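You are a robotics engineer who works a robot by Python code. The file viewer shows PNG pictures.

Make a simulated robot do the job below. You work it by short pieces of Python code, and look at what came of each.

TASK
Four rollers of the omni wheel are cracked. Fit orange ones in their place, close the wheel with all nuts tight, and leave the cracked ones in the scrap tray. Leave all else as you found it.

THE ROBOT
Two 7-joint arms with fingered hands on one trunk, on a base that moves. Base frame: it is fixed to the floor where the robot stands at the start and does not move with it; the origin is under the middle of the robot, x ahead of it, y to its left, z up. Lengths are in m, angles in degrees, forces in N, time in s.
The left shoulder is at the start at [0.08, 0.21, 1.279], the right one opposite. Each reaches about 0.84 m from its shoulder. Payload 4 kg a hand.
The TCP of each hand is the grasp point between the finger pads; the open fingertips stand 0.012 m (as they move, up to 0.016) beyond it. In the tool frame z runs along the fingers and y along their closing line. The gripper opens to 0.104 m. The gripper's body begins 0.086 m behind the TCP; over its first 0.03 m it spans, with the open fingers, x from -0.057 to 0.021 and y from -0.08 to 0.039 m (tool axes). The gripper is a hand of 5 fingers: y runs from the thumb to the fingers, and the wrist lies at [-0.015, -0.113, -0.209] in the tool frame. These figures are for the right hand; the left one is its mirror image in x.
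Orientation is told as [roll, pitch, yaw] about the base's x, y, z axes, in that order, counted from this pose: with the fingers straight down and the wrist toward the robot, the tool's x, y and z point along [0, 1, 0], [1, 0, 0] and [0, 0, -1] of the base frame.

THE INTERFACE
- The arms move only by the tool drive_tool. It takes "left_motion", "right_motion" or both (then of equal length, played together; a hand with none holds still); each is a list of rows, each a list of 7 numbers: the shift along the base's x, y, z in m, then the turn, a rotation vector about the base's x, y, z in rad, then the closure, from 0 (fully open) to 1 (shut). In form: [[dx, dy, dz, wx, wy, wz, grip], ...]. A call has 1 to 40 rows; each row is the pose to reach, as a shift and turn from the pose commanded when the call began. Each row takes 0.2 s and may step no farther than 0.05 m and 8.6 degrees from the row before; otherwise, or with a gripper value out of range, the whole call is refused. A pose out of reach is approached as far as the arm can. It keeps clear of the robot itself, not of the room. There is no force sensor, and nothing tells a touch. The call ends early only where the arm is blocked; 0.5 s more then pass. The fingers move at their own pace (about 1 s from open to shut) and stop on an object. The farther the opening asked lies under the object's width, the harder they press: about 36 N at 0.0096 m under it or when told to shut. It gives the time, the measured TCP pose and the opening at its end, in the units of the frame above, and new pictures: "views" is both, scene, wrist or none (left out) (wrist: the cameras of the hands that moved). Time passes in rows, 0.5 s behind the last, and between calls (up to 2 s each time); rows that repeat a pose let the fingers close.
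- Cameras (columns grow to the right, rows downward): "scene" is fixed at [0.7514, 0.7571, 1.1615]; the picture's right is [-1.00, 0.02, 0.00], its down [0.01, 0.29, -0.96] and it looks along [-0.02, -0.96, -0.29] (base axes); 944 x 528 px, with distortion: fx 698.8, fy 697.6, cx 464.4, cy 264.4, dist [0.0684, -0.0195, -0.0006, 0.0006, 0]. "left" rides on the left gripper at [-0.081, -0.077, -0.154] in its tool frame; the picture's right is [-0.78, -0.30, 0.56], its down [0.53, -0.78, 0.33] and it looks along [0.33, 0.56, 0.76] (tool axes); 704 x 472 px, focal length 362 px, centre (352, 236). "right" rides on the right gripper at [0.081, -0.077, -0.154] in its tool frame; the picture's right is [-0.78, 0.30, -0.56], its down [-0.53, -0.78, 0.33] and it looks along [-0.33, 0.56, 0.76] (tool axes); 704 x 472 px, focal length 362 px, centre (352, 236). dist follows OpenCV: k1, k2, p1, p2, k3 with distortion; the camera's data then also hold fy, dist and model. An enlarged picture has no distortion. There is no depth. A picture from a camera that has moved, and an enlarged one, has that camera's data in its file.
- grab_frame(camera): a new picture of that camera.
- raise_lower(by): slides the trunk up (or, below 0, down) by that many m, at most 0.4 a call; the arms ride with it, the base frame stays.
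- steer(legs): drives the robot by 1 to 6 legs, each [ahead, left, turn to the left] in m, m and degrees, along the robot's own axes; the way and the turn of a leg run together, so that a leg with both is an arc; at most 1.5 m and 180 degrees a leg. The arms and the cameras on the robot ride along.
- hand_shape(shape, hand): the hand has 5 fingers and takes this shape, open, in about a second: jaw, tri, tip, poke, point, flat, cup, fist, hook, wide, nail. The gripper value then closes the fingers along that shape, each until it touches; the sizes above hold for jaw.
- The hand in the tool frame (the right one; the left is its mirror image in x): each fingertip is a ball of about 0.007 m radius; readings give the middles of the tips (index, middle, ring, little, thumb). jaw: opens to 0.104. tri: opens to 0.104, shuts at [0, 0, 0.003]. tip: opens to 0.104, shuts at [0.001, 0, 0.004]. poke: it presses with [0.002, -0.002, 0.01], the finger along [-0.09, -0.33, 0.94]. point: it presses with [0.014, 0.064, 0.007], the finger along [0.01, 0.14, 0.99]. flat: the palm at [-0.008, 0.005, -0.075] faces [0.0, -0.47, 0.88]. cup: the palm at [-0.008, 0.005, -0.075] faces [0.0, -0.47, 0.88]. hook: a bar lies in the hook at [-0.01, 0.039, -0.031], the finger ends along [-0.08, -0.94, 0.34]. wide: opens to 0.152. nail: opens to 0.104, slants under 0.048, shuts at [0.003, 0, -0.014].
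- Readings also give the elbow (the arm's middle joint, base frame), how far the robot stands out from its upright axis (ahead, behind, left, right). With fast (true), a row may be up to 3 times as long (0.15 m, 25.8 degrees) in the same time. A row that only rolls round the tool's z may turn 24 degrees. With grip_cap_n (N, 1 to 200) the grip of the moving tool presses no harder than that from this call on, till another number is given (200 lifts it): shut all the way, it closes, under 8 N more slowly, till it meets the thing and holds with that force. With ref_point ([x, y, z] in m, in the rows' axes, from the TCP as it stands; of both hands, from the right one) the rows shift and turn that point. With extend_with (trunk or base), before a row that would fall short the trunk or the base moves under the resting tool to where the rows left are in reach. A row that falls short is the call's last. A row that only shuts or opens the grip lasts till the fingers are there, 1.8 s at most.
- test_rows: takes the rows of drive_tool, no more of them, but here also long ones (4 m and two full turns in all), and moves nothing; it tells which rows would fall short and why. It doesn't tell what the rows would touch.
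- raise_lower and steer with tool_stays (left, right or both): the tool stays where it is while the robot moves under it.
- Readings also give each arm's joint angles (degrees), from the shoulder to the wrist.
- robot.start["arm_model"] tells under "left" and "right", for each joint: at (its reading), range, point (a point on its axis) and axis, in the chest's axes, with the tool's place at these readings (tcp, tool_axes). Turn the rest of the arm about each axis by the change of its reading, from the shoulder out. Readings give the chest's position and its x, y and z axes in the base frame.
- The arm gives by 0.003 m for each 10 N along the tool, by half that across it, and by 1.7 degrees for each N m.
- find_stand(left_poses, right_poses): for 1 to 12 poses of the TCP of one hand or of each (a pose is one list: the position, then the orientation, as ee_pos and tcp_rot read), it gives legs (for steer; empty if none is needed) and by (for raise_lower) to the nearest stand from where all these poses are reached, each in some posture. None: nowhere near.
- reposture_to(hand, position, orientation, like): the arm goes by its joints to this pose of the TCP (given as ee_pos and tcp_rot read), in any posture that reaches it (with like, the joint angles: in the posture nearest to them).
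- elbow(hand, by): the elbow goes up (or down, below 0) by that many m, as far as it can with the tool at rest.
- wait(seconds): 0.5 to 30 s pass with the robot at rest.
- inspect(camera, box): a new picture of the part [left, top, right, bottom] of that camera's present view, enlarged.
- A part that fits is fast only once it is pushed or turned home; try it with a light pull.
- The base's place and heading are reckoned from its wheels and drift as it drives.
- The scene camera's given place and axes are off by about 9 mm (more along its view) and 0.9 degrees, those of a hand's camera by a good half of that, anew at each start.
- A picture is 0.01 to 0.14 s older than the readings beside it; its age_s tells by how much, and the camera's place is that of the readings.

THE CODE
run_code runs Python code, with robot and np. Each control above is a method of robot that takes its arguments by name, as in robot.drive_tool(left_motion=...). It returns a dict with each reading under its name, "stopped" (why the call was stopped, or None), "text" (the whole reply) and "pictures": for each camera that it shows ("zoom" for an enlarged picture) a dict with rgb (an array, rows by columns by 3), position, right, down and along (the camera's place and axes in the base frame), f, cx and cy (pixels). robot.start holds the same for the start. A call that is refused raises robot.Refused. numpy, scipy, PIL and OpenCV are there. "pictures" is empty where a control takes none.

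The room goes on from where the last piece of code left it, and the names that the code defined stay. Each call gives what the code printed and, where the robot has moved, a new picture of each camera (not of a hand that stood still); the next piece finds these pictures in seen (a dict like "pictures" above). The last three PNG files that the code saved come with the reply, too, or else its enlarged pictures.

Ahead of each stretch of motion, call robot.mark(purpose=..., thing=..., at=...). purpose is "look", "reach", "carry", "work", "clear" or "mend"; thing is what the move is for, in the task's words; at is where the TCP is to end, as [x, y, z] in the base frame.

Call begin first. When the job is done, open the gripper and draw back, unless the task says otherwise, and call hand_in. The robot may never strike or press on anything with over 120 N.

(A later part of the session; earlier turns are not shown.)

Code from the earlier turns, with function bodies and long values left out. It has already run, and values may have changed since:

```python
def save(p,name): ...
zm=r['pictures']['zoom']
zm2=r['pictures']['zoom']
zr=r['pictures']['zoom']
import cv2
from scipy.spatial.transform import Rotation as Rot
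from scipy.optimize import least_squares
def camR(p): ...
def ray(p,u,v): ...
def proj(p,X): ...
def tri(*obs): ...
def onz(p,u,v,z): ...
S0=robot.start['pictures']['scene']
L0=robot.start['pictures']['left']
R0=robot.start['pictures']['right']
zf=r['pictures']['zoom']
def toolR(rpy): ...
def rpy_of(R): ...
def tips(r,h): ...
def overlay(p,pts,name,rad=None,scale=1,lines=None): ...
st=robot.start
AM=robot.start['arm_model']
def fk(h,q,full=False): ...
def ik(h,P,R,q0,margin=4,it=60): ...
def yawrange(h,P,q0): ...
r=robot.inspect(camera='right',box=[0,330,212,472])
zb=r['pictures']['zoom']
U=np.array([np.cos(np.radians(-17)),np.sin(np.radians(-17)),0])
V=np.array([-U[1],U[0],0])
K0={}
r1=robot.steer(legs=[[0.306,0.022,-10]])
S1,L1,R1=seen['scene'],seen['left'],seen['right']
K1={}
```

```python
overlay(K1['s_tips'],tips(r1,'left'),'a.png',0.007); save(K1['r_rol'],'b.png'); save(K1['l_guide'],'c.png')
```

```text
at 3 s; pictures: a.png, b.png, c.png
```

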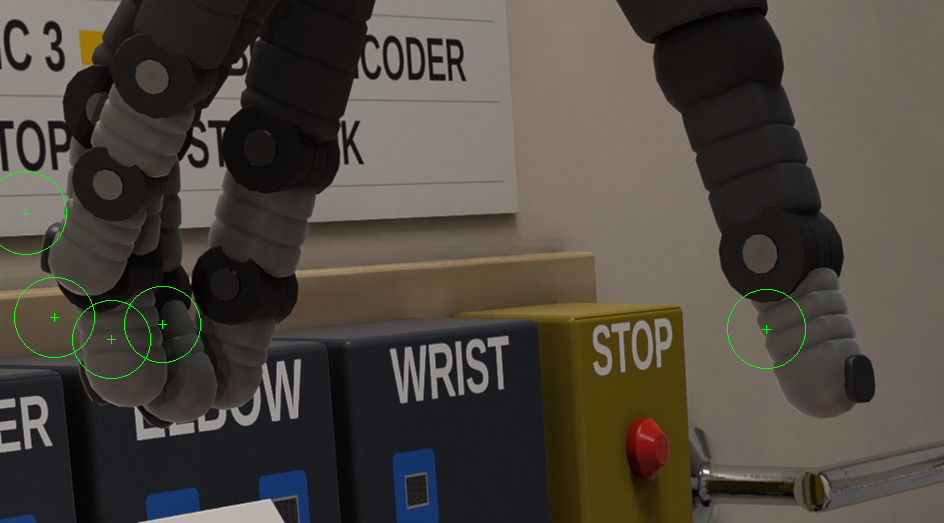

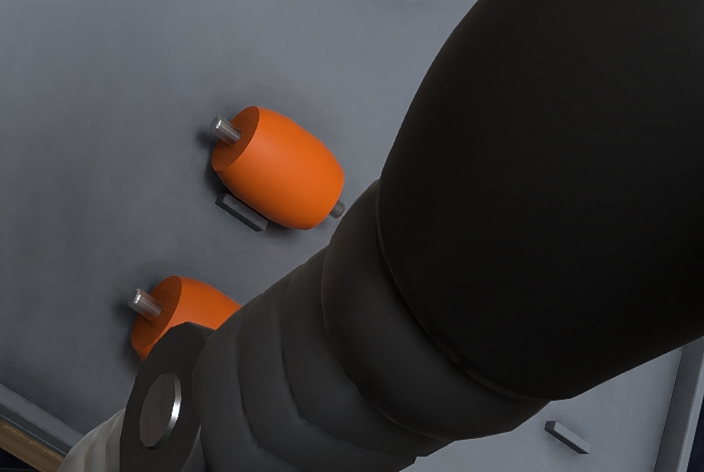

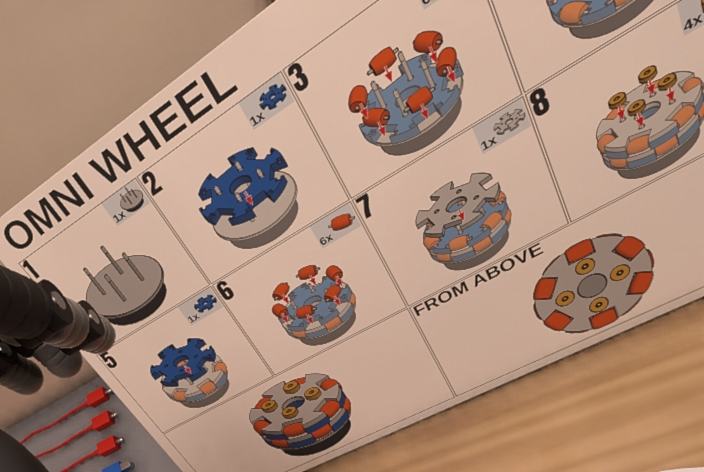

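```python
def subpix(p,uv,win=4):
    g=cv2.cvtColor(np.asarray(p['rgb']).astype(np.uint8),cv2.COLOR_RGB2GRAY)
    c=np.array([[uv]],np.float32)
    try: cv2.cornerSubPix(g,c,(win,win),(-1,-1),(3,30,0.01))
    except: return uv
    c=c[0,0]; return tuple(c) if np.linalg.norm(c-uv)<2.0 else uv
VIEWS=[]  # dict(p,cam,epoch,grp,obs)
def addview(p,cam,epoch,grp,obs,sig=1.2):
    o={}
    for k,v in obs.items():
        s=v[2] if len(v)>2 else sig
        uv=subpix(p,v[:2]) if k[0]=='c' else v[:2]
        o[k]=(np.array(uv,float),s)
    VIEWS.append(dict(p=p,cam=cam,epoch=epoch,grp=grp,obs=o))
# corner key: c<pocket><m|p><o|i>; nuts n0(+x) n1(+y) n2(-x) n3(-y)
addview(K0['s_wheel'],'scene',1,None,dict(c0mo=(119,128),c0mi=(225,127),c0po=(110,182),c0pi=(221,179),c1mo=(211,241),c1mi=(271,208),c1po=(368,268),c1pi=(421,233),c2mo=(591,265),c2mi=(531,231),c2po=(739,229),c2pi=(675,199),c3mo=(826,167),c3mi=(717,168),c3po=(808,114),c3pi=(704,117),c4mo=(694,65),c4po=(553,44),c5mo=(361,47),c5po=(226,73),n3=(461,26),n0=(289,81),n2=(642,74),n1=(472,132)))
addview(K0['l_wheel'],'left',0,'L0',dict(c1mo=(107,222),c1mi=(167,204),c1po=(111,292),c1pi=(173,275),c2mo=(179,356),c2mi=(208,306),c2po=(277,375),c2pi=(305,320),c3mo=(425,339),c3mi=(379,302),c3po=(531,268),c3pi=(478,232),c4mo=(596,153),c4mi=(507,177),c4po=(573,73),c4pi=(490,100),c5mo=(475,18),c5po=(366,21),c5pi=(340,71),c0mo=(237,69),c0po=(158,132),n0=(253,116),n3=(421,89),n2=(395,217),n1=(224,235)))
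addview(K1['l_wheel'],'left',1,'L1',dict(c0mo=(566,47),c0mi=(634,97),c0po=(481,110),c0pi=(543,163),c1mo=(447,231),c1mi=(526,225),c1po=(484,345),c1pi=(569,343),c2mi=(637,410),n0=(638,162),n1=(656,346)))
addview(K1['r_wheel'],'right',1,'R1',dict(c4mo=(206,335),c4mi=(118,243),c4po=(372,283),c4pi=(290,198),c5mo=(453,159),c5mi=(333,138),c5po=(423,37),c5pi=(305,11),n3=(219,66)))
FIX={} # known points: key->(X,epoch)
t0l,t0r,t1l=tips(st,'left'),tips(st,'right'),tips(r1,'left')
FIX.update(t0lt=(t0l[4],0),t0ll=(t0l[3],0),t0rt=(t0r[4],0),t0ri=(t0r[0],0),t1lt=(t1l[4],1),t1ll=(t1l[3],1),t1lr=(t1l[2],1))
addview(zf,'scene',1,None,dict(t0lt=(688,336,7),t0ll=(203,243,7),t0rt=(814,475,4),t0ri=(520,478,4)))
addview(K1['s_tips'],'scene',1,None,dict(t1lt=(822,375,8),t1ll=(90,255,8),t1lr=(125,365,8)))
FREE={}
addview(zm,'scene',1,None,dict(f_p1=(478,256,2),f_p2=(187,234,2),f_mat=(801,441,3),f_ax1=(679.5,272.5),f_ax2=(785,280)))
addview(zm2,'scene',1,None,dict(f_ax1=(272,308),f_ax2=(526,327)))
addview(K1['r_rol'],'right',1,'R1',dict(f_ax1=(216,124,2),f_ax2=(135,297,2)))
addview(R1,'right',1,'R1',dict(f_p1=(369,270,1),f_p3=(279,197,1),f_mat=(99,285,1.5),f_board=(255,105,1)))
addview(zr,'right',0,'R0',dict(f_p3=(319,155,2),f_mat=(135,176,3),f_board=(293,46,2)))
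addview(S0,'scene',1,None,dict(f_board=(355,299,1.5),f_board2=(183,442,1.5)))
addview(K0['l_tray'],'left',0,'L0',dict(f_board2=(211,72,3)))
addview(L1,'left',1,'L1',dict(f_board2=(403,311,1.5)))
print(tri((zm,478,256),(R1,369,270)),tri((zm,60,320),(R1,279,197)))
W0=dict(cx=0.775,cy=-0.05,zt=0.893,phi=3,Rp=0.074,w=0.0175,rf=0.048,rs=0.0355,al=0,zn=0.909)
def wpt(W,k):
    if k[0]=='c':
        a=np.radians(W['phi']+60*int(k[1]));s=1 if k[2]=='p' else -1
        r=W['rf'] if k[3]=='i' else np.sqrt(W['Rp']**2-W['w']**2)
        return np.array([W['cx']+r*np.cos(a)-s*W['w']*np.sin(a),W['cy']+r*np.sin(a)+s*W['w']*np.cos(a),W['zt']])
    a=np.radians(W['phi']+W['al']+90*int(k[1]))
    return np.array([W['cx']+W['rs']*np.cos(a),W['cy']+W['rs']*np.sin(a),W['zn'] if k[0]=='n' else W.get('zs',0.905)])
def ep(X,e):
    Rz=Rot.from_rotvec([0,0,e[2]]).as_matrix();c=np.array([0.3,0,0]);return Rz@(X-c)+c+np.array([e[0],e[1],0]),Rz
def corr(p,d,g=None,e=None):
    R=camR(p).T;pos=np.array(p['position'],float)+R@d[:3];R=R@Rot.from_rotvec(d[3:6]).as_matrix()
    if g is not None: pos=pos+g[:3];R=Rot.from_rotvec(g[3:]).as_matrix()@R
    if e is not None: pos,Rz=ep(pos,e);R=Rz@R
    q=dict(p);q.update(position=pos,right=R[:,0],down=R[:,1],along=R[:,2]);return q
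CAL=dict(scene=np.zeros(6),left=np.zeros(6),right=np.zeros(6));W=dict(W0);E0=np.zeros(3);GR={}
def C(p,cam,grp=None): return corr(p,CAL[cam],GR.get(grp))
def BA(verbose=True,gs=(0.0004,0.08)):
    global W,E0
    cnt={}
    for v in VIEWS:
        for k in v['obs']:
            if k[0]=='f': cnt.setdefault(k,[]).append(v)
    fk_=[k for k in cnt if len({(v['cam'],v['grp']) for v in cnt[k]})>1]
    for k in fk_:
        if k not in FREE: FREE[k]=tri(*[(C(v['p'],v['cam']),*v['obs'][k][0]) for v in cnt[k]])[0]
    grps=sorted({v['grp'] for v in VIEWS if v['grp']});wk=list(W)
    x0=np.r_[CAL['scene'],CAL['left'],CAL['right'],E0,[W[k] for k in wk],np.concatenate([GR.get(g,np.zeros(6)) for g in grps]),np.concatenate([FREE[k] for k in fk_])]
    def unpack(x):
        cal=dict(scene=x[:6],left=x[6:12],right=x[12:18]);e=x[18:21];w=dict(zip(wk,x[21:21+len(wk)]));i=21+len(wk)
        g={k:x[i+6*j:i+6*j+6] for j,k in enumerate(grps)};i+=6*len(grps)
        return cal,e,w,g,{k:x[i+3*j:i+3*j+3] for j,k in enumerate(fk_)}
    def res(x,det=False):
        cal,e,w,g,f=unpack(x);out=[];D=[]
        for v in VIEWS:
            q=corr(v['p'],cal[v['cam']],g.get(v['grp']),e if v['epoch']==0 else None)
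            ks=[k for k in v['obs'] if k[0]!='f' or k in f]
            if not ks: continue
            X=[f[k] if k[0]=='f' else ((ep(FIX[k][0],e)[0] if FIX[k][1]==0 else FIX[k][0]) if k[0]=='t' else wpt(w,k)) for k in ks]
            d=proj(q,np.array(X))-np.array([v['obs'][k][0] for k in ks]);s=np.array([v['obs'][k][1] for k in ks])
            out.append((d/s[:,None]).ravel());D.append((v['cam'],v['grp'],ks,d,s))
        if det:return D
        out+= [cal['scene']/np.r_[.006,.006,.01,[np.radians(.6)]*3],cal['left']/np.r_[[.003]*3,[np.radians(.35)]*3],cal['right']/np.r_[[.003]*3,[np.radians(.35)]*3],e/np.r_[.005,.005,np.radians(.5)]]
        out+=[g[k]/np.r_[[gs[0]]*3,[np.radians(gs[1])]*3] for k in grps]
        return np.concatenate(out)
    s=least_squares(res,x0,loss='soft_l1',f_scale=2,x_scale='jac')
    cal,E0,W,g,f=unpack(s.x);CAL.update(cal);GR.update(g);FREE.update(f)
    sd=np.sqrt(np.diag(np.linalg.pinv(s.jac.T@s.jac)))
    if verbose:
        for c,gp,ks,d,sg in res(s.x,True):
            print(c,gp,len(ks),'rms %.2f'%np.sqrt((d**2).mean()),[(k,dd.round(1)) for k,dd,ss in zip(ks,d,sg) if np.linalg.norm(dd)>3*ss])
        for i,c in enumerate(['scene','left','right']):print(c,cal[c][:3]*1000,np.degrees(cal[c][3:]),'sd',(sd[6*i:6*i+3]*1000).round(1),np.degrees(sd[6*i+3:6*i+6]).round(2))
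        print('E0',E0);print({k:(round(float(W[k]),4),round(float(sd[21+i]),4)) for i,k in enumerate(wk)});print({k:FREE[k] for k in fk_})
BA()
```

```text
(array([ 0.7327, -0.4745,  0.8101]), [0.0071, 0.0071]) (array([ 0.8718, -0.3465,  0.781 ]), [0.0575, 0.0575])
scene None 24 rms 0.71 []
left L0 25 rms 0.76 []
left L1 11 rms 0.31 []
right R1 9 rms 0.26 []
scene None 4 rms 2.72 []
scene None 3 rms 4.53 []
scene None 4 rms 0.46 []
scene None 2 rms 0.31 []
right R1 2 rms 0.54 []
right R1 4 rms 0.43 []
right R0 3 rms 1.60 []
scene None 2 rms 0.34 []
left L0 1 rms 1.50 []
left L1 1 rms 0.54 []
scene [-2.1272 -5.0629 -4.3124] [ 0.1113 -0.5582 -0.2627] sd [2.4 1.3 3.4] [0.07 0.16 0.08]
left [2.3964 3.2695 0.4869] [ 0.0147  0.1391 -0.482 ] sd [1.6 1.4 1.3] [0.14 0.17 0.16]
right [-0.5945  0.0859 -7.5238] [0.4247 0.3397 0.0632] sd [2.1 2.2 1.9] [0.2  0.23 0.19]
E0 [ 0.0007 -0.0004  0.0037]
{'cx': (0.7792, 0.0009), 'cy': (-0.0515, 0.0018), 'zt': (0.8961, 0.0013), 'phi': (3.3682, 0.1762), 'Rp': (0.0744, 0.0004), 'w': (0.0171, 0.0001), 'rf': (0.0501, 0.0002), 'rs': (0.036, 0.0002), 'al': (-0.0334, 0.1748), 'zn': (0.9111, 0.0012)}
{'f_p1': array([ 0.742 , -0.4782,  0.813 ]), 'f_mat': array([ 0.6152, -0.1953,  0.8164]), 'f_ax1': array([ 0.644 , -0.4298,  0.8183]), 'f_ax2': array([ 0.594 , -0.4158,  0.8184]), 'f_p3': array([ 0.7893, -0.3271,  0.809 ]), 'f_board': array([ 0.9083, -0.2563,  0.8074]), 'f_board2': array([1.0184, 0.1465, 0.8036])}
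at 3 s; pictures: none, as the robot has not moved
```

```python
robot.mark(purpose='reach',thing='nut',at=[0.743,-0.054,0.905])
r=robot.hand_shape(shape='tri',hand='right'); print(r['text'])
LAST=r
CMD={h:[np.array(r[h+'_ee_pos']),toolR(r[h+'_tcp_rot'])] for h in('left','right')}
GRIP=dict(left=0.,right=0.)
CAMT=dict(left=(np.array([-0.081,-0.077,-0.154]),),right=(np.array([0.081,-0.077,-0.154]),))
MOUNT={}
for h,p in(('left',L1),('right',R1)):
    RT=toolR(r1[h+'_tcp_rot']);MOUNT[h]=(RT.T@(p['position']-np.array(r1[h+'_ee_pos'])),RT.T@camR(p).T)
def camat(h,P,R):
    t,M=MOUNT[h];Rc=R@M
    return corr(dict(position=P+R@t,right=Rc[:,0],down=Rc[:,1],along=Rc[:,2],f=361.9,cx=352,cy=236),CAL[h])
def chest(r):return np.array(r['chest position']),np.array(r['chest axes']).T
def ikb(h,P,R,q0=None):
    c,A=chest(LAST);A=Rot.from_euler('z',LAST['robot x, y, heading'][2],degrees=True).as_matrix()
    q,ok=ik(h,A.T@(np.array(P)-c),A.T@R,q0 if q0 is not None else LAST[h+'_joint angles'],it=150)
    pts=fk(h,q,True)[2]@A.T+c
    return q.round(),ok,pts[3].round(3),pts[5].round(3)
WC=np.array([W['cx'],W['cy'],W['zt']])
for P,rpy in[([0.63,0.21,0.96],[0,-20,-15]),([0.63,0.21,0.96],[0,-30,-15]),([0.63,0.21,0.96],[0,-20,-30]),([0.62,0.20,0.94],[10,-25,-20]),([0.62,0.20,0.94],[0,-25,-25])]:
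    c=camat('left',np.array(P),toolR(rpy));print(P,rpy,c['position'],proj(c,WC),ikb('left',P,toolR(rpy)))
for P,rpy in[([0.68,-0.18,1.0],[0,0,-25]),([0.70,-0.13,0.98],[0,0,-40]),([0.743,-0.054,0.96],[0,0,-70])]:
    c=camat('right',np.array(P),toolR(rpy));print(P,rpy,c['position'],proj(c,WC),ikb('right',P,toolR(rpy)))
```

```text
time: 3.8
left_ee_pos: [0.9021, 0.075, 1.1271]
left_tcp_rot: [0.0, 0.1, -9.9]
left_grip_width: 0.1035
left_shape: jaw
left_fingertips: [[-0.0056, 0.0577, 0.0026], [0.0115, 0.0592, 0.0043], [0.0282, 0.0608, -0.0003], [0.0427, 0.0564, -0.0183], [0.0003, -0.0592, 0.0024]]
left_joint angles: [0.5, 52.3, -3.7, 92.8, 1.4, -108.1, 3.6]
left_elbow: [0.6371, 0.1517, 1.0834]
right_ee_pos: [0.5942, -0.3195, 1.0385]
right_tcp_rot: [-0.1, 0.1, -9.9]
right_grip_width: 0.1021
right_shape: tri
right_fingertips: [[0.0075, 0.0578, 0.003], [-0.0092, 0.0588, 0.0035], [-0.0249, -0.0068, -0.0529], [-0.0376, -0.0092, -0.0571], [0.0003, -0.0603, 0.0016]]
right_joint angles: [9.3, 8.9, 15.8, 141.5, 14.0, -115.4, -15.6]
right_elbow: [0.3744, -0.231, 0.9808]
trunk travel left (down, up): [-0.654, 0.186]
robot x, y, heading: [0.3012, -0.0052, -9.7]
stands out: [0.652, 0.27, 0.275, 0.323]
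chest position: [0.3067, -0.0065, 1.2788]
chest axes: [[0.9855, -0.1694, -0.0022], [0.1694, 0.9855, 0.0001], [0.0022, -0.0005, 1.0]]
[0.63, 0.21, 0.96] [0, -20, -15] [0.4874 0.1642 1.0735] [[566.1094  33.2203]] (array([ 23., -46.,  24., 136.,  63., -55., -58.]), True, array([0.199, 0.129, 1.082]), array([0.462, 0.271, 1.118]))
[0.63, 0.21, 0.96] [0, -30, -15] [0.4702 0.1688 1.0499] [[587.2982  71.6128]] (array([ 19., -53.,  26., 130.,  87., -44., -79.]), True, array([0.173, 0.138, 1.113]), array([0.438, 0.277, 1.084]))
[0.63, 0.21, 0.96] [0, -20, -30] [0.4804 0.2027 1.0735] [[481.2755  67.9643]] (array([ 26., -31.,  31., 131.,  69., -81., -68.]), True, array([0.26 , 0.131, 1.03 ]), array([0.483, 0.312, 1.118]))
[0.62, 0.2, 0.94] [10, -25, -20] [0.4631 0.1444 1.0272] [[537.5577   8.0969]] (array([  6., -62.,  18., 132.,  77., -21., -78.]), True, array([0.145, 0.201, 1.154]), array([0.433, 0.245, 1.081]))
[0.62, 0.2, 0.94] [0, -25, -25] [0.463  0.1836 1.042 ] [[495.1818  66.9615]] (array([ 22., -45.,  28., 128.,  79., -62., -77.]), True, array([0.201, 0.13 , 1.079]), array([0.453, 0.294, 1.082]))
[0.68, -0.18, 1.0] [0, 0, -25] [ 0.6406 -0.0711  1.1611] [[ 91.0396 173.8953]] (array([ -29.,   12.,   -0.,  124.,  -26., -106.,   31.]), True, array([ 0.387, -0.213,  0.981]), array([ 0.571, -0.146,  1.209]))
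[0.7, -0.13, 0.98] [0, 0, -40] [ 0.6901 -0.0147  1.1411] [[140.0928 230.9232]] (array([ -46.,   19.,    5.,  109.,  -39., -109.,   52.]), True, array([ 0.409, -0.179,  0.989]), array([ 0.603, -0.069,  1.189]))
[0.743, -0.054, 0.96] [0, 0, -70] [0.7921 0.0508 1.1211] [[256.3854 283.0252]] (array([ -65.,   41.,   28.,   75.,  -59., -111.,   82.]), True, array([ 0.444, -0.069,  1.042]), array([0.69 , 0.048, 1.169]))
at 4 s; pictures: scene
```

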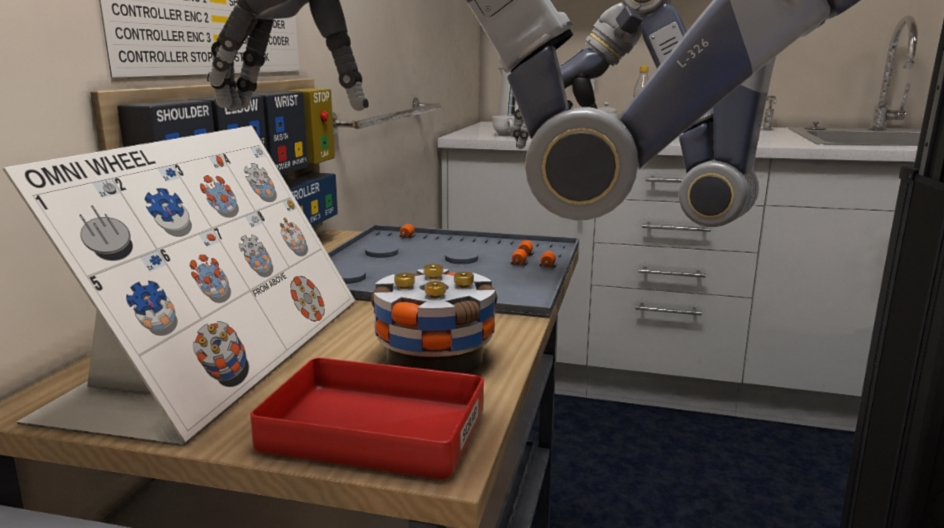

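```python
def path(h,wps,step=0.04,dang=7.5,ease=True,n=None):
    """wps: list of (P,R or rpy,grip); returns absolute samples"""
    P0,Rr=CMD[h];K=[(P0.copy(),Rr.copy(),GRIP[h])]
    for P,R,g in wps:
        R=K[-1][1] if R is None else (toolR(R) if np.shape(R)==(3,) else R)
        K.append((K[-1][0] if P is None else np.array(P,float),R,K[-1][2] if g is None else g))
    L=[max(np.linalg.norm(b[0]-a[0])/step,np.degrees(Rot.from_matrix(b[1]@a[1].T).magnitude())/dang,1e-3) for a,b in zip(K,K[1:])]
    S=np.r_[0,np.cumsum(L)];T=S[-1]
    N=n or int(np.ceil(T+(1 if ease and T>1.5 else 0)-1e-6))
    w=np.ones(N)
    if ease and N>2: w[0]=w[-1]=0.5
    s=np.cumsum(w)/w.sum()*T;out=[]
    for x in s:
        i=min(np.searchsorted(S,x-1e-9)-1,len(L)-1);i=max(i,0);f=(x-S[i])/L[i];a,b=K[i],K[i+1]
        out.append((a[0]+f*(b[0]-a[0]),Rot.from_rotvec(f*Rot.from_matrix(b[1]@a[1].T).as_rotvec()).as_matrix()@a[1],a[2]+f*(b[2]-a[2])))
    return out
def rows(h,samp):
    P0,Rr=CMD[h];out=[];prev=np.zeros(3)
    for P,R,g in samp:
        rv=Rot.from_matrix(R@Rr.T).as_rotvec();a=np.linalg.norm(rv)
        if a>1e-6:
            alt=rv-2*np.pi*rv/a
            if np.linalg.norm(alt-prev)<np.linalg.norm(rv-prev): rv=alt
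        prev=rv;out.append([float(x) for x in np.r_[P-P0,rv,np.clip(g,0,1)]])
    return out
LOG=[]
def show(r,h='right'):
    P,R=CMD[h];dR=np.degrees(Rot.from_matrix(toolR(r[h+'_tcp_rot'])@R.T).as_rotvec())
    print('t',r['time'],h,r[h+'_ee_pos'],r[h+'_tcp_rot'],'w',r[h+'_grip_width'],'err mm',((np.array(r[h+'_ee_pos'])-P)*1000).round(1),'deg',dR.round(1),'stopped',r['stopped'])
    f=r[h+'_fingertips'];print('   tips',f[0],f[1],f[4],'q',r[h+'_joint angles'],'elb',r[h+'_elbow'],'chest z',r['chest position'][2])
def drive(right=None,left=None,test=False,quiet=False,**kw):
    global LAST
    a={}
    if right and left:
        n=max(len(right),len(left));right=right+[right[-1]]*(n-len(right));left=left+[left[-1]]*(n-len(left))
    if right:a['right_motion']=rows('right',right)
    if left:a['left_motion']=rows('left',left)
    if test:
        print(robot.test_rows(**a)['text']);return
    r=robot.drive_tool(**a,**kw);LAST=r;LOG.append(r)
    for h,s in(('right',right),('left',left)):
        if s:
            CMD[h]=[s[-1][0].copy(),s[-1][1].copy()];GRIP[h]=float(s[-1][2])
            if not quiet or r['stopped']: show(r,h)
    ex=[l for l in r['text'].split('\n') if l.split(':')[0] not in r]
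    if ex: print('   EXTRA',ex)
    if r['stopped']: raise RuntimeError(r['stopped'])
    return r
for P,rpy in[([0.60,0.25,0.93],[0,-25,-30]),([0.61,0.27,0.93],[-10,-25,-30]),([0.61,0.27,0.92],[-15,-25,-25])]:
    c=camat('left',np.array(P),toolR(rpy));print(P,rpy,c['position'],proj(c,WC),ikb('left',P,toolR(rpy)),proj(C(S0,'scene'),np.array(P)+toolR(rpy)@np.array([0,.06,0])))
    drive(left=path('left',[([0.72,0.22,1.05],[0,-12,-20],0),(P,rpy,0)]),test=True)
drive(right=path('right',[([0.69,-0.16,0.99],[0,0,-25],0.3),([0.743,-0.054,0.95],[0,0,-70],0.55)]),test=True)
```

```text
[0.6, 0.25, 0.93] [0, -25, -30] [0.4422 0.2474 1.032 ] [[482.209   43.3075]] (array([ 26., -33.,  43., 119.,  83., -85., -83.]), True, array([0.255, 0.126, 1.034]), array([0.442, 0.359, 1.072])) [[584.751  323.7793]]
every row is in reach
left fingertips at the last pose, as now bent (base frame): [[0.643, 0.218, 0.951], [0.653, 0.232, 0.951], [0.66, 0.247, 0.955], [0.659, 0.266, 0.971], [0.554, 0.276, 0.903]]
[0.61, 0.27, 0.93] [-10, -25, -30] [0.4615 0.2934 1.0428] [[482.6978  68.0873]] (array([  16.,  -18.,   57.,  110.,   79., -102.,  -75.]), True, array([0.319, 0.159, 0.997]), array([0.472, 0.409, 1.066])) [[576.6646 333.06  ]]
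every row is in reach
left fingertips at the last pose, as now bent (base frame): [[0.652, 0.238, 0.952], [0.663, 0.251, 0.949], [0.672, 0.266, 0.951], [0.673, 0.286, 0.964], [0.564, 0.296, 0.903]]
[0.61, 0.27, 0.92] [-15, -25, -25] [0.4645 0.2941 1.0365] [[498.3883  68.8672]] (array([  16.,  -19.,   56.,  107.,   80., -100.,  -72.]), True, array([0.315, 0.159, 0.998]), array([0.47 , 0.411, 1.052])) [[574.217  346.7918]]
every row is in reach
left fingertips at the last pose, as now bent (base frame): [[0.655, 0.242, 0.943], [0.664, 0.255, 0.938], [0.673, 0.271, 0.938], [0.673, 0.292, 0.95], [0.561, 0.292, 0.893]]
every row is in reach
right fingertips at the last pose, as now bent (base frame): [[0.769, -0.105, 0.948], [0.754, -0.112, 0.947], [0.716, -0.056, 1.004], [0.704, -0.058, 1.008], [0.721, 0.003, 0.949]]
at 4 s; pictures: scene
```

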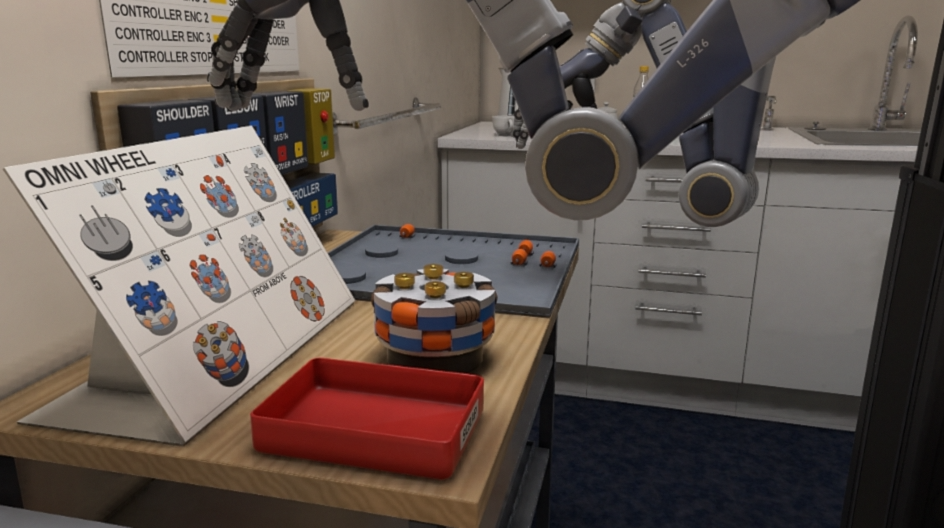

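```python
robot.mark(purpose='reach',thing='nut',at=[0.743,-0.054,0.905])
pl=path('left',[([0.72,0.22,1.05],[0,-12,-20],0),([0.61,0.26,0.94],[-5,-25,-28],0)])
pr=path('right',[([0.69,-0.16,0.99],[0,0,-28],0.3)],n=len(pl))
r2=drive(right=pr,left=pl,views='both')
def zoom(cam,X,half,name=None,pts=None,lines=None,rad=None):
    """enlarge round base point X, half-width in m"""
    p=robot.grab_frame(camera=cam)['pictures'][cam];q=C(p,cam);u,v=proj(q,np.array(X,float))[0]
    H,Wd=p['rgb'].shape[:2];d=(np.array(X)-q['position'])@q['along'];hw=max(half*p['f']/d,Wd/12);hh=hw*H/Wd
    hw=min(hw,Wd/2);hh=min(hh,H/2);u=np.clip(u,hw,Wd-hw);v=np.clip(v,hh,H-hh)
    z=robot.inspect(camera=cam,box=[int(u-hw),int(v-hh),int(u+hw),int(v+hh)])['pictures']['zoom']
    if name: overlay(C(z,cam),pts,name,rad,lines=lines)
    return z
CK=[f'c{k}{s}{o}' for k in range(6) for s in 'mp' for o in 'oi'];NK=[f'n{k}' for k in range(4)]
MP=lambda ks:np.array([wpt(W,k) for k in ks])
z2r=zoom('right',WC,0.13,'a.png',MP(CK+NK));z2l=zoom('left',WC,0.11,'b.png',MP(CK+NK))
z2s=zoom('scene',CMD['right'][0],0.08,'c.png',tips(r2,'right'),rad=0.007)
```

```text
t 7.4 right [0.6886, -0.1593, 0.9912] [0.0, 0.1, -27.6] w 0.0721 err mm [-1.4  0.7  1.2] deg [0.  0.1 0.4] stopped None
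   tips [0.0074, 0.044, 0.0038] [-0.0089, 0.0442, 0.004] [0.0006, -0.0449, 0.0032] q [-23.3, 13.6, -11.9, 119.6, -27.4, -106.9, 39.2] elb [0.3961, -0.2202, 0.981] chest z 1.2793
t 7.4 left [0.6104, 0.2599, 0.939] [-4.9, -25.1, -27.8] w 0.1035 err mm [ 0.4 -0.1 -1. ] deg [ 0.  -0.1  0.2] stopped None
   tips [-0.0056, 0.0577, 0.0026] [0.0115, 0.0592, 0.0043] [0.0003, -0.0592, 0.0024] q [41.4, -19.4, 36.7, 117.3, 75.3, -101.0, -78.0] elb [0.3272, 0.1179, 0.9993] chest z 1.2793
at 7 s; pictures: scene, right, left, a.png, b.png, c.png
```

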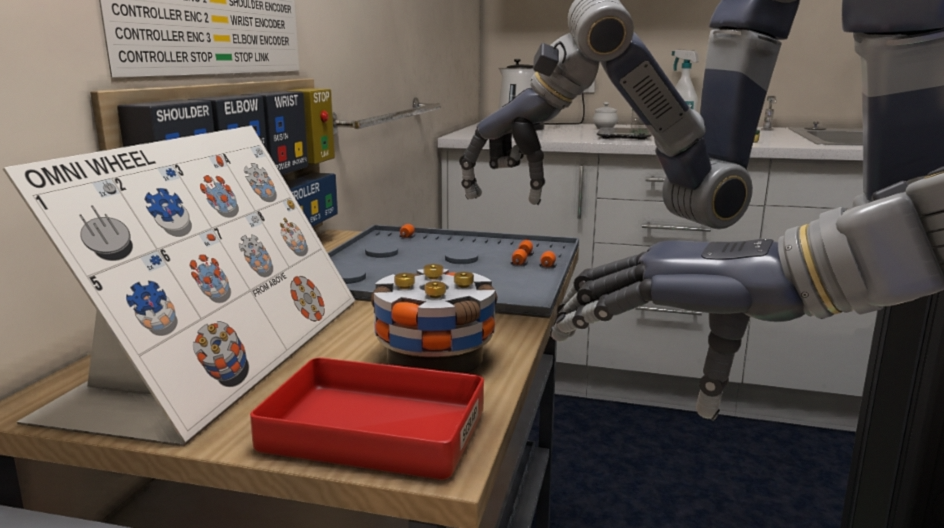

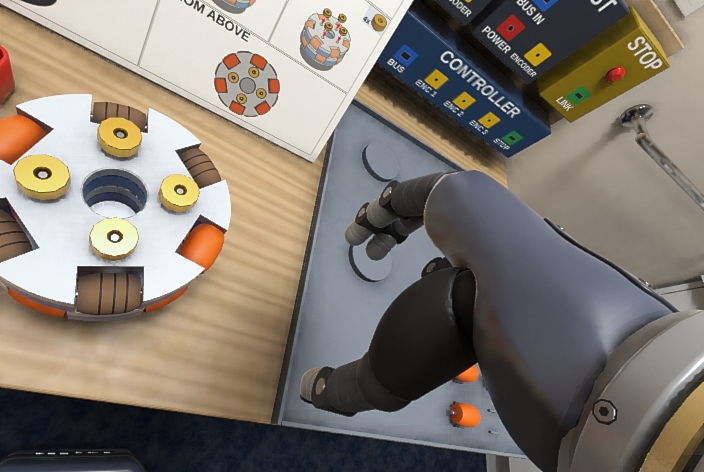

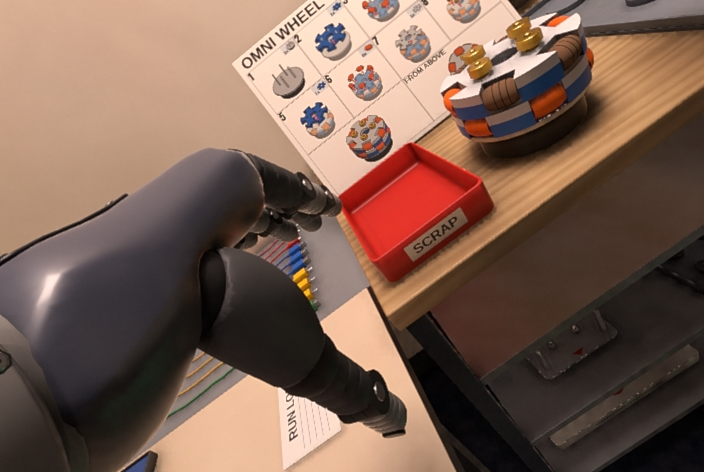

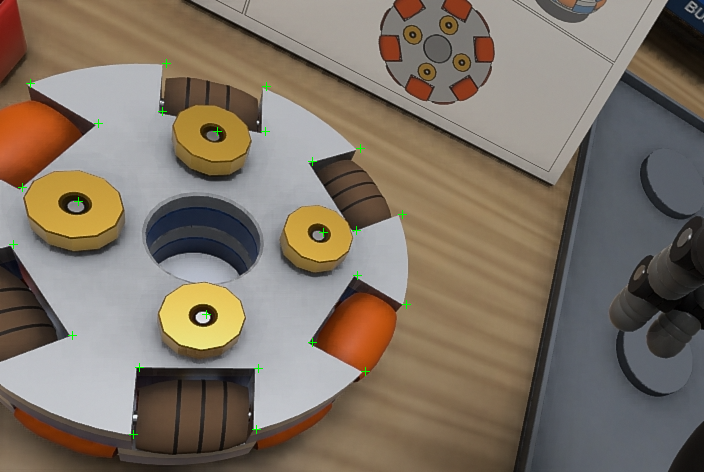

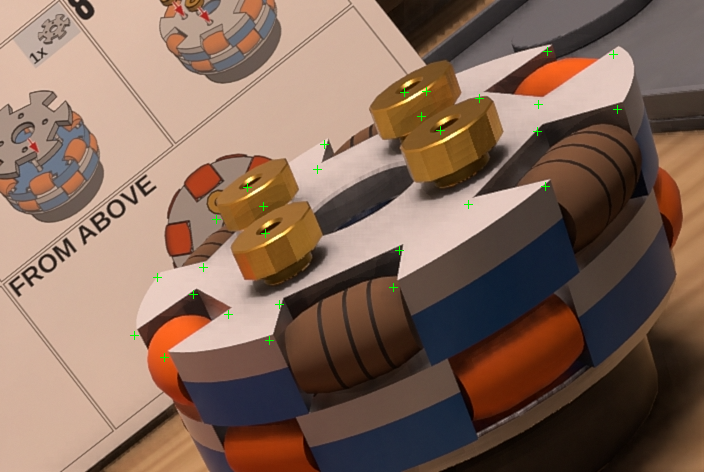

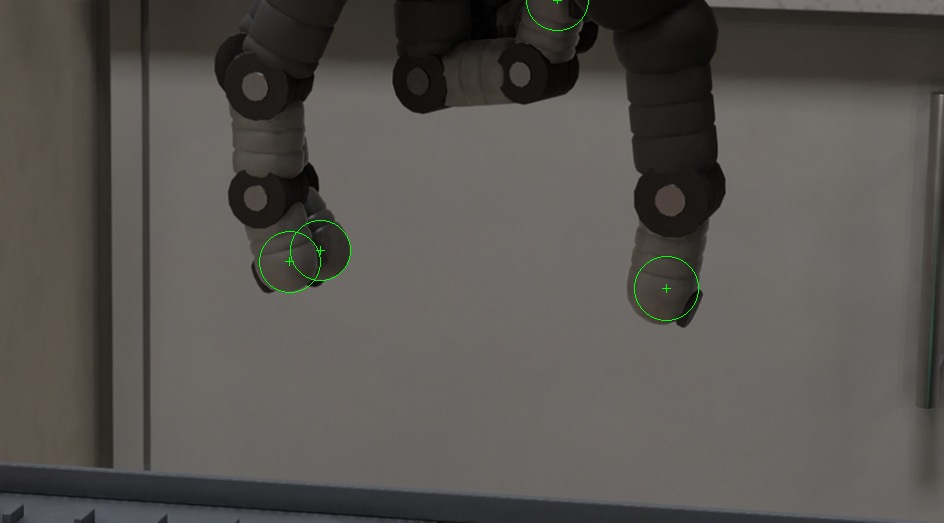

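```python
addview(z2r,'right',1,'R2',dict(c0po=(164,63),c0pi=(160,111),c0mo=(263,88),c5po=(355,149),c5pi=(309,162),c5mo=(397,215),c4po=(402,304),c4mo=(362,371),c4mi=(309,342),c4pi=(356,277),c3po=(253,430),c3pi=(255,369),c3mo=(131,434),c3mi=(136,367),c2pi=(69,336),c2mi=(10,246),c1mo=(28,85),c1mi=(95,125),n0=(212,132),n1=(75,203),n2=(203,315),n3=(319,233)))
addview(z2l,'left',1,'L2',dict(c2mo=(275,335),c2mi=(283,298),c2pi=(402,244),c2po=(397,281),c3mo=(548,180),c3mi=(472,198),c3po=(621,103),c3pi=(541,125),c1po=(169,352),c1mo=(137,329),c1mi=(197,289),c1pi=(232,309),c4mo=(617,46),c4po=(552,45),n1=(270,225),n2=(445,124),n3=(409,86),n0=(251,181)))
t2=tips(r2,'right');FIX.update(t2t=(t2[4],1),t2i=(t2[0],1))
addview(z2s,'scene',1,None,dict(t2t=(663,289,3),t2i=(286,261,4)))
addview(seen['right'] if False else r2['pictures']['right'],'right',1,'R2',dict(f_board=(313,161,1),f_mat=(277,423,1.5)))
BA()
overlay(C(z2r,'right','R2'),MP(CK+NK),'a.png')
zt_=zoom('right',t2[4],0.04,'b.png',t2,rad=0.007);zi_=zoom('right',t2[0],0.04,'c.png',t2,rad=0.007)
```

```text
scene None 24 rms 0.72 []
left L0 25 rms 0.76 []
left L1 11 rms 0.34 []
right R1 9 rms 0.38 []
scene None 4 rms 2.29 []
scene None 3 rms 5.20 []
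scene None 4 rms 1.00 []
scene None 2 rms 0.26 []
right R1 2 rms 0.30 []
right R1 4 rms 0.64 []
right R0 3 rms 1.13 []
scene None 2 rms 0.55 []
left L0 1 rms 1.48 []
left L1 1 rms 0.55 []
right R2 22 rms 0.59 []
left L2 18 rms 0.74 []
scene None 2 rms 1.30 []
right R2 2 rms 1.09 []
scene [-1.2005 -5.189  -4.1668] [ 0.1071 -0.5853 -0.2813] sd [1.7 1.  1.6] [0.07 0.11 0.06]
left [ 2.5329  3.7771 -0.0609] [-0.0836  0.0614 -0.5206] sd [1.3 1.  0.9] [0.11 0.13 0.1 ]
right [ 0.8557 -0.7019 -9.2233] [ 0.2801  0.3362 -0.1184] sd [1.3 1.1 1.1] [0.14 0.17 0.13]
E0 [ 0.0006 -0.0005  0.0032]
{'cx': (0.7786, 0.0005), 'cy': (-0.0512, 0.0013), 'zt': (0.8962, 0.0006), 'phi': (3.4133, 0.1091), 'Rp': (0.0743, 0.0002), 'w': (0.0171, 0.0001), 'rf': (0.0501, 0.0001), 'rs': (0.036, 0.0001), 'al': (0.0348, 0.1438), 'zn': (0.9112, 0.0006)}
{'f_p1': array([ 0.7418, -0.4796,  0.8127]), 'f_mat': array([ 0.6151, -0.195 ,  0.8159]), 'f_ax1': array([ 0.6436, -0.4315,  0.8179]), 'f_ax2': array([ 0.5934, -0.4177,  0.8179]), 'f_p3': array([ 0.7885, -0.3275,  0.8096]), 'f_board': array([ 0.9081, -0.256 ,  0.8067]), 'f_board2': array([1.0175, 0.1472, 0.804 ])}
at 7 s; pictures: a.png, b.png, c.png
```

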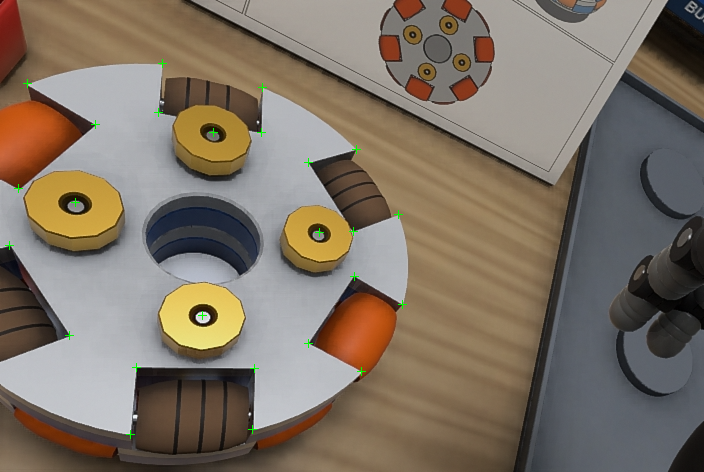

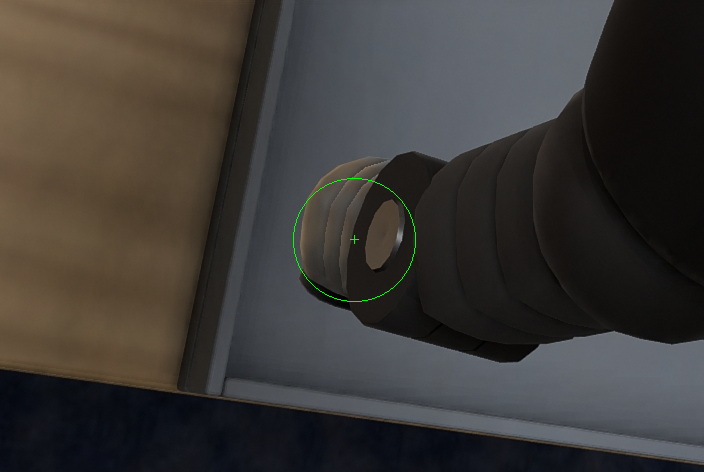

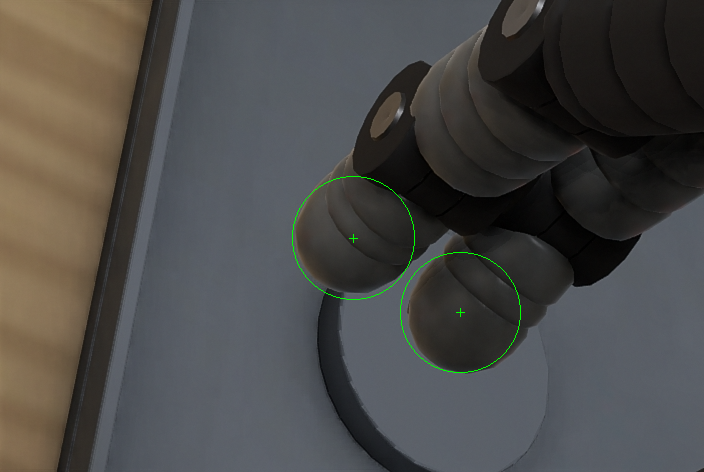

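```python
c=C(z2r,'right','R2');print('nut dia',np.linalg.norm(onz(c,160,315,0.910)-onz(c,245,315,0.910)),'hole',np.linalg.norm(onz(c,144,238,W['zt'])-onz(c,264,238,W['zt'])))
N=[wpt(W,f'n{k}') for k in range(4)];print(N)
GC=np.array([-0.0003,0.001,0])  # nut axis in the tool frame
def nutpose(xy,z,yaw):
    R=toolR([0,0,yaw]);return np.array([xy[0],xy[1],z])-R@GC,R
P,R=nutpose(N[2],0.935,-70)
r3=drive(right=path('right',[(P+[-0.008,-0.015,0.025],[0,0,-62],0.6),(P,R,0.66)]),views='both')
t3=tips(r3,'right')
z3r=zoom('right',N[2],0.08,'a.png',np.vstack([MP(CK+NK),t3]));z3s=zoom('scene',N[2]+[0.02,0,0.01],0.08,'b.png',t3,rad=0.007);z3l=zoom('left',N[2],0.06,'c.png',t3,rad=0.007)
```

```text
nut dia 0.02404445544972068 hole 0.037502850864652305
[array([ 0.8145, -0.049 ,  0.9112]), array([ 0.7765, -0.0153,  0.9112]), array([ 0.7427, -0.0533,  0.9112]), array([ 0.7808, -0.0871,  0.9112])]
t 9.3 right [0.7421, -0.051, 0.9342] [-0.2, 0.0, -70.0] w 0.0332 err mm [-0.6  1.3 -0.8] deg [-0.1  0.2  0. ] stopped None
   tips [0.0079, 0.0237, 0.004] [-0.0089, 0.0249, 0.0039] [-0.0001, -0.0236, 0.0027] q [-53.1, 36.6, 7.0, 73.2, -44.2, -115.2, 90.6] elb [0.4625, -0.1104, 1.0251] chest z 1.279
at 9 s; pictures: scene, right, a.png, b.png, c.png
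```

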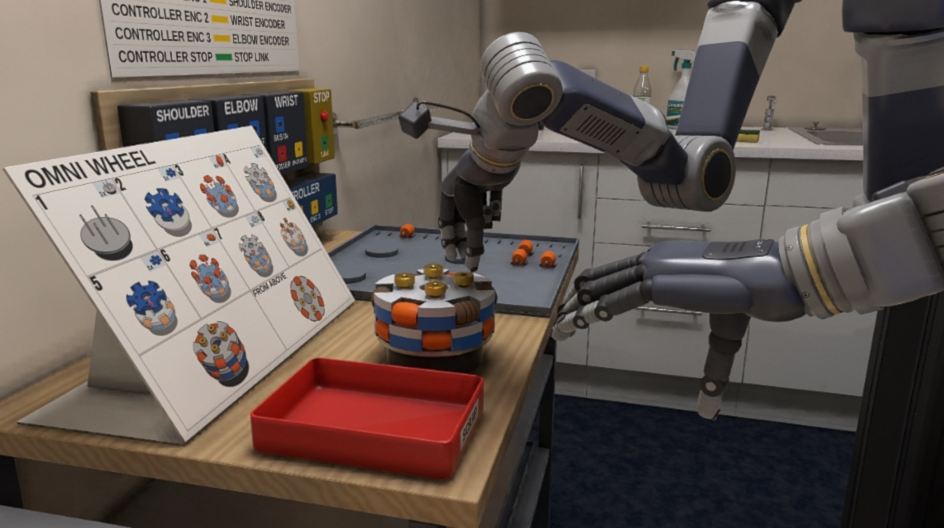

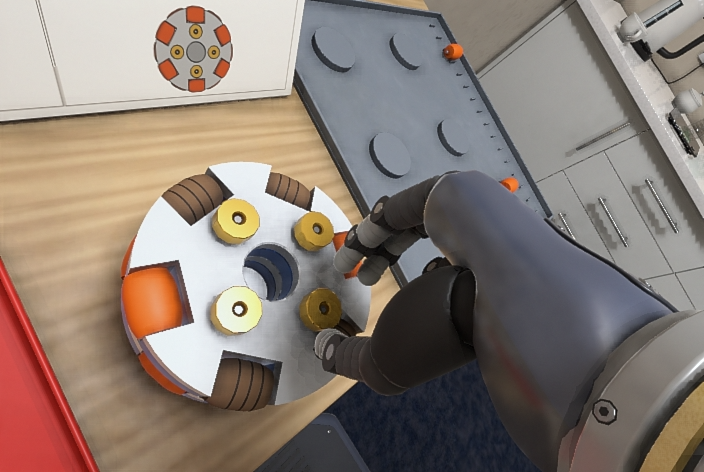

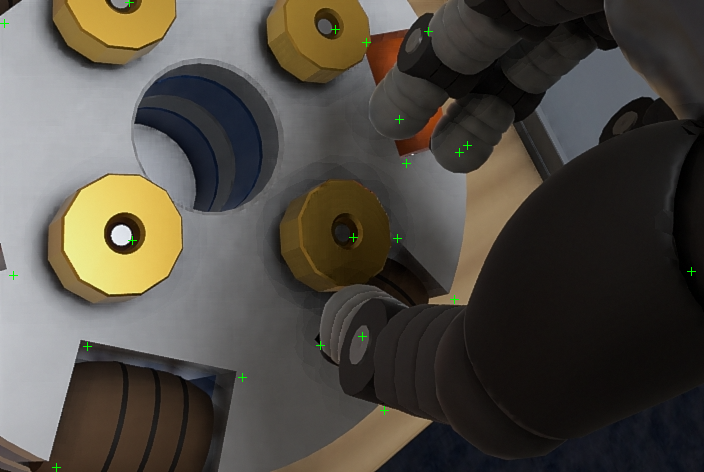

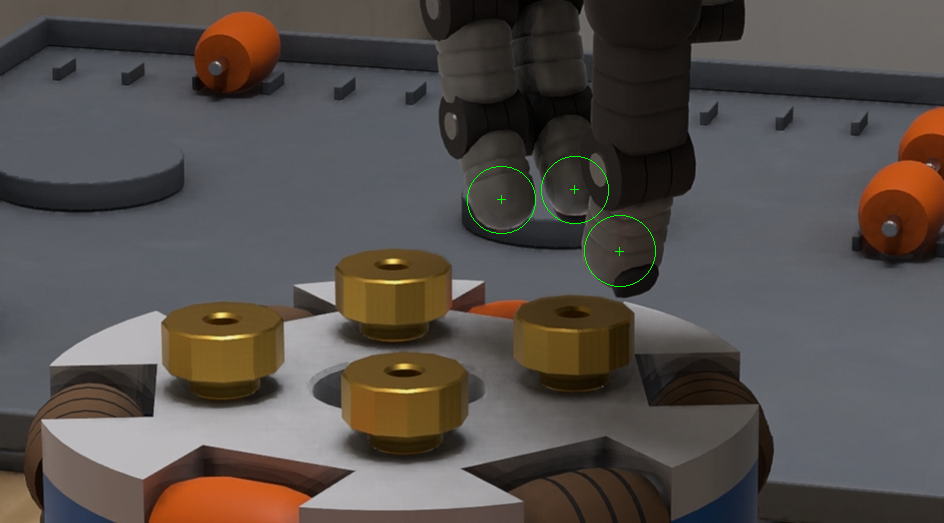

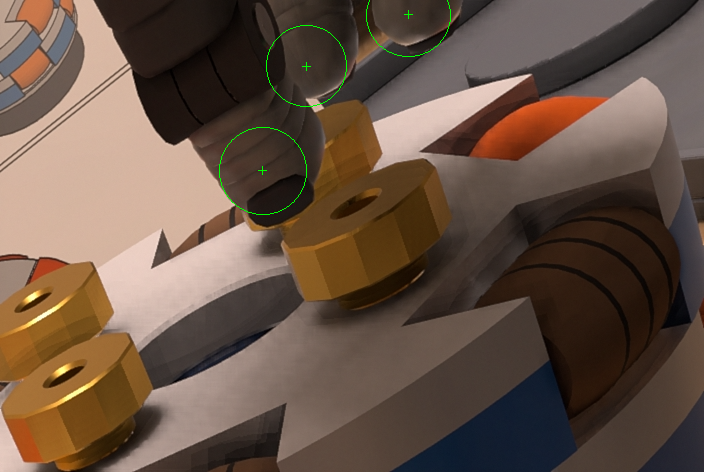

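```python
addview(z3r,'right',1,'R3',dict(c2mi=(81,340),c2pi=(236,371),c3po=(448,294),c4mi=(401,156),n1=(125,233),n2=(346,230),n3=(327,23),c1pi=(6,269)))
FIX.update(t3t=(t3[4],1),t3i=(t3[0],1),t3m=(t3[1],1))
addview(z3s,'scene',1,None,dict(t3t=(620,252,4),t3i=(500,196,4),t3m=(573,188,4)))
addview(r3['pictures']['right'],'right',1,'R3',dict(f_p3=(391,154,1),f_p1=(454,136,1.5),f_board=(291,96,1),c0po=(163,197,.7),c0mo=(211,164,.7),c5po=(271,164,.7),c5mo=(315,186,.7),c1mo=(128,265,.7),c1mi=(178,260,.7),c1pi=(192,322,.7)))
BA(gs=(0.0007,0.12));print({k:np.r_[v[:3]*1000,np.degrees(v[3:])].round(2) for k,v in GR.items()})
N=[wpt(W,f'n{k}') for k in range(4)];print(N)
def turn(xy,z0,z1,y0,y1,g,step=20):
    n=int(np.ceil(abs(y1-y0)/step))+1;w=np.ones(n);w[0]=w[-1]=0.5;s=np.cumsum(w)/w.sum()
    return [(*nutpose(xy,z0+(z1-z0)*f,y0+(y1-y0)*f),g) for f in s]
for k in range(4):
    a=robot.test_rows(right_motion=rows('right',[(*nutpose(N[k],0.9105,-70),0.66)]+turn(N[k],0.9105,0.9105,-70,170,0.66,10)))
    print(k,a['text'][:400])
```

```text
scene None 24 rms 0.73 []
left L0 25 rms 0.75 []
left L1 11 rms 0.30 []
right R1 9 rms 0.39 []
scene None 4 rms 2.36 []
scene None 3 rms 5.15 []
scene None 4 rms 0.93 []
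scene None 2 rms 0.28 []
right R1 2 rms 0.40 []
right R1 4 rms 0.79 []
right R0 3 rms 0.56 []
scene None 2 rms 0.36 []
left L0 1 rms 1.48 []
left L1 1 rms 0.52 []
right R2 22 rms 0.59 []
left L2 18 rms 0.72 []
scene None 2 rms 0.80 []
right R2 2 rms 1.06 []
right R3 8 rms 0.69 []
scene None 3 rms 1.71 []
right R3 10 rms 1.34 [('c0po', array([-1.9, -1.4])), ('c0mo', array([-2.7,  2.5])), ('c1mo', array([2.3, 2.3]))]
scene [-1.7339 -4.9542 -4.637 ] [ 0.1103 -0.5441 -0.2702] sd [1.8 1.  1.6] [0.06 0.11 0.07]
left [ 3.2635  3.183  -0.5955] [-0.0627  0.0963 -0.4806] sd [1.3 1.  1. ] [0.12 0.14 0.12]
right [ 2.3529  0.3258 -8.2562] [ 0.2924  0.3468 -0.043 ] sd [1.  0.8 1. ] [0.13 0.14 0.13]
E0 [ 0.0003 -0.0002  0.003 ]
{'cx': (0.7786, 0.0003), 'cy': (-0.0529, 0.0009), 'zt': (0.8955, 0.0005), 'phi': (3.36, 0.1178), 'Rp': (0.0745, 0.0002), 'w': (0.0172, 0.0001), 'rf': (0.0503, 0.0001), 'rs': (0.036, 0.0001), 'al': (0.0958, 0.1292), 'zn': (0.9104, 0.0005)}
{'f_p1': array([ 0.7414, -0.4818,  0.812 ]), 'f_mat': array([ 0.6147, -0.1966,  0.8152]), 'f_ax1': array([ 0.643 , -0.4333,  0.8172]), 'f_ax2': array([ 0.5927, -0.4194,  0.8172]), 'f_p3': array([ 0.7846, -0.3281,  0.8129]), 'f_board': array([ 0.9064, -0.2574,  0.8067]), 'f_board2': array([1.0183, 0.1457, 0.8029])}
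{'L0': array([-0.23,  0.02,  0.26, -0.02,  0.  , -0.01]), 'L1': array([ 0.4 , -0.46, -0.35, -0.1 , -0.07, -0.01]), 'R0': array([ 0.11,  0.04,  0.14,  0.  , -0.07,  0.02]), 'R1': array([-0.36,  0.33, -0.44,  0.07,  0.11,  0.05]), 'L2': array([-0.18,  0.44, -0.23,  0.08,  0.05,  0.08]), 'R2': array([ 0.16, -0.04,  0.29, -0.04,  0.01, -0.05]), 'R3': array([-0.32, -0.13,  0.26, -0.09,  0.01, -0.  ])}
[array([ 0.8146, -0.0507,  0.9104]), array([ 0.7765, -0.0169,  0.9104]), array([ 0.7427, -0.055 ,  0.9104]), array([ 0.7808, -0.0889,  0.9104])]
0 right hand would fall short: row 24, 25, 26 (row 24: joint 4 at its end (1 is at the shoulder); short by 0.002 m and 10.0 degrees; no clear posture reaches the last pose from here; it does with the base 0.1 m ahead and 0.0 to the left; it does with the tool turned by [-5.0, -30.0, 0.0] degrees about the base axes; with extend_with the robot looks for a place from which the rows are in reach)
right
1 every row is in reach
right fingertips at the last pose, as now bent (base frame): [[0.751, -0.021, 0.908], [0.753, -0.004, 0.907], [0.788, 0.006, 0.966], [0.791, 0.017, 0.973], [0.8, -0.021, 0.908]]
2 every row is in reach
right fingertips at the last pose, as now bent (base frame): [[0.718, -0.059, 0.908], [0.72, -0.042, 0.907], [0.754, -0.032, 0.966], [0.757, -0.021, 0.973], [0.766, -0.059, 0.908]]
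3 every row is in reach
right fingertips at the last pose, as now bent (base frame): [[0.756, -0.093, 0.908], [0.758, -0.076, 0.907], [0.792, -0.065, 0.966], [0.795, -0.055, 0.973], [0.804, -0.093, 0.908]]
at 9 s; pictures: scene
```

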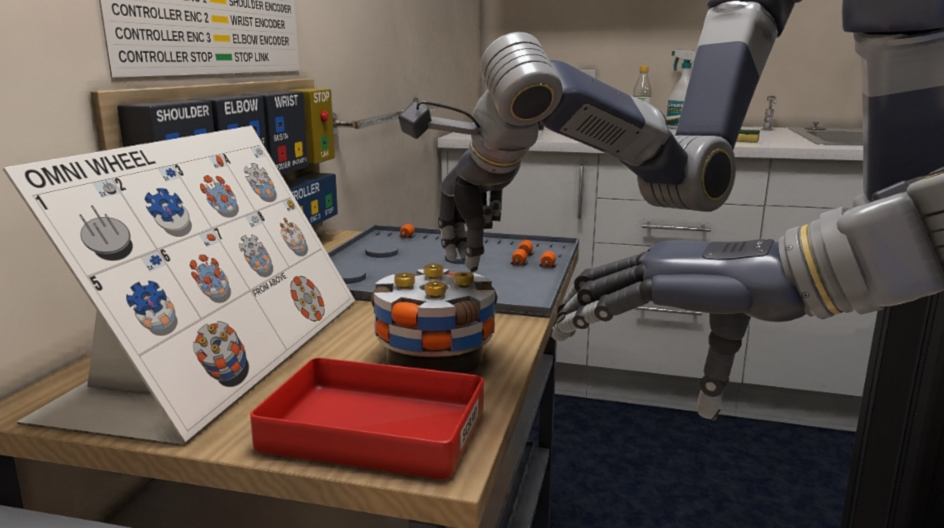

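```python
CMD['right'][0]=CMD['right'][0]+np.array([-0.0009,0.0009,0.0])
P,R=nutpose(N[2],0.9098,-70)
s=path('right',[(P,R,0.66)],step=0.012)
r4=drive(right=s+[s[-1],(P,R,1.0)],grip_cap_n=25,views='both')
t4=tips(r4,'right')
z4r=zoom('right',N[2],0.06,'a.png',np.vstack([MP(CK+NK),t4]));z4s=zoom('scene',N[2]+[0.02,0,0.0],0.08,'b.png',t4,rad=0.007);z4l=zoom('left',N[2],0.06,'c.png',t4,rad=0.007)
```

```text
t 11.7 right [0.7427, -0.0544, 0.9085] [-0.2, 0.0, -69.9] w 0.0176 err mm [ 0.1 -0.4 -1.3] deg [-0.1  0.2  0.1] stopped None
   tips [0.0094, 0.0131, 0.0044] [-0.0086, 0.0122, 0.0034] [-0.0002, -0.0191, 0.0025] q [-53.0, 34.6, 7.5, 71.2, -43.0, -111.8, 93.0] elb [0.4595, -0.1176, 1.0197] chest z 1.279
at 12 s; pictures: scene, right, a.png, b.png, c.png
```

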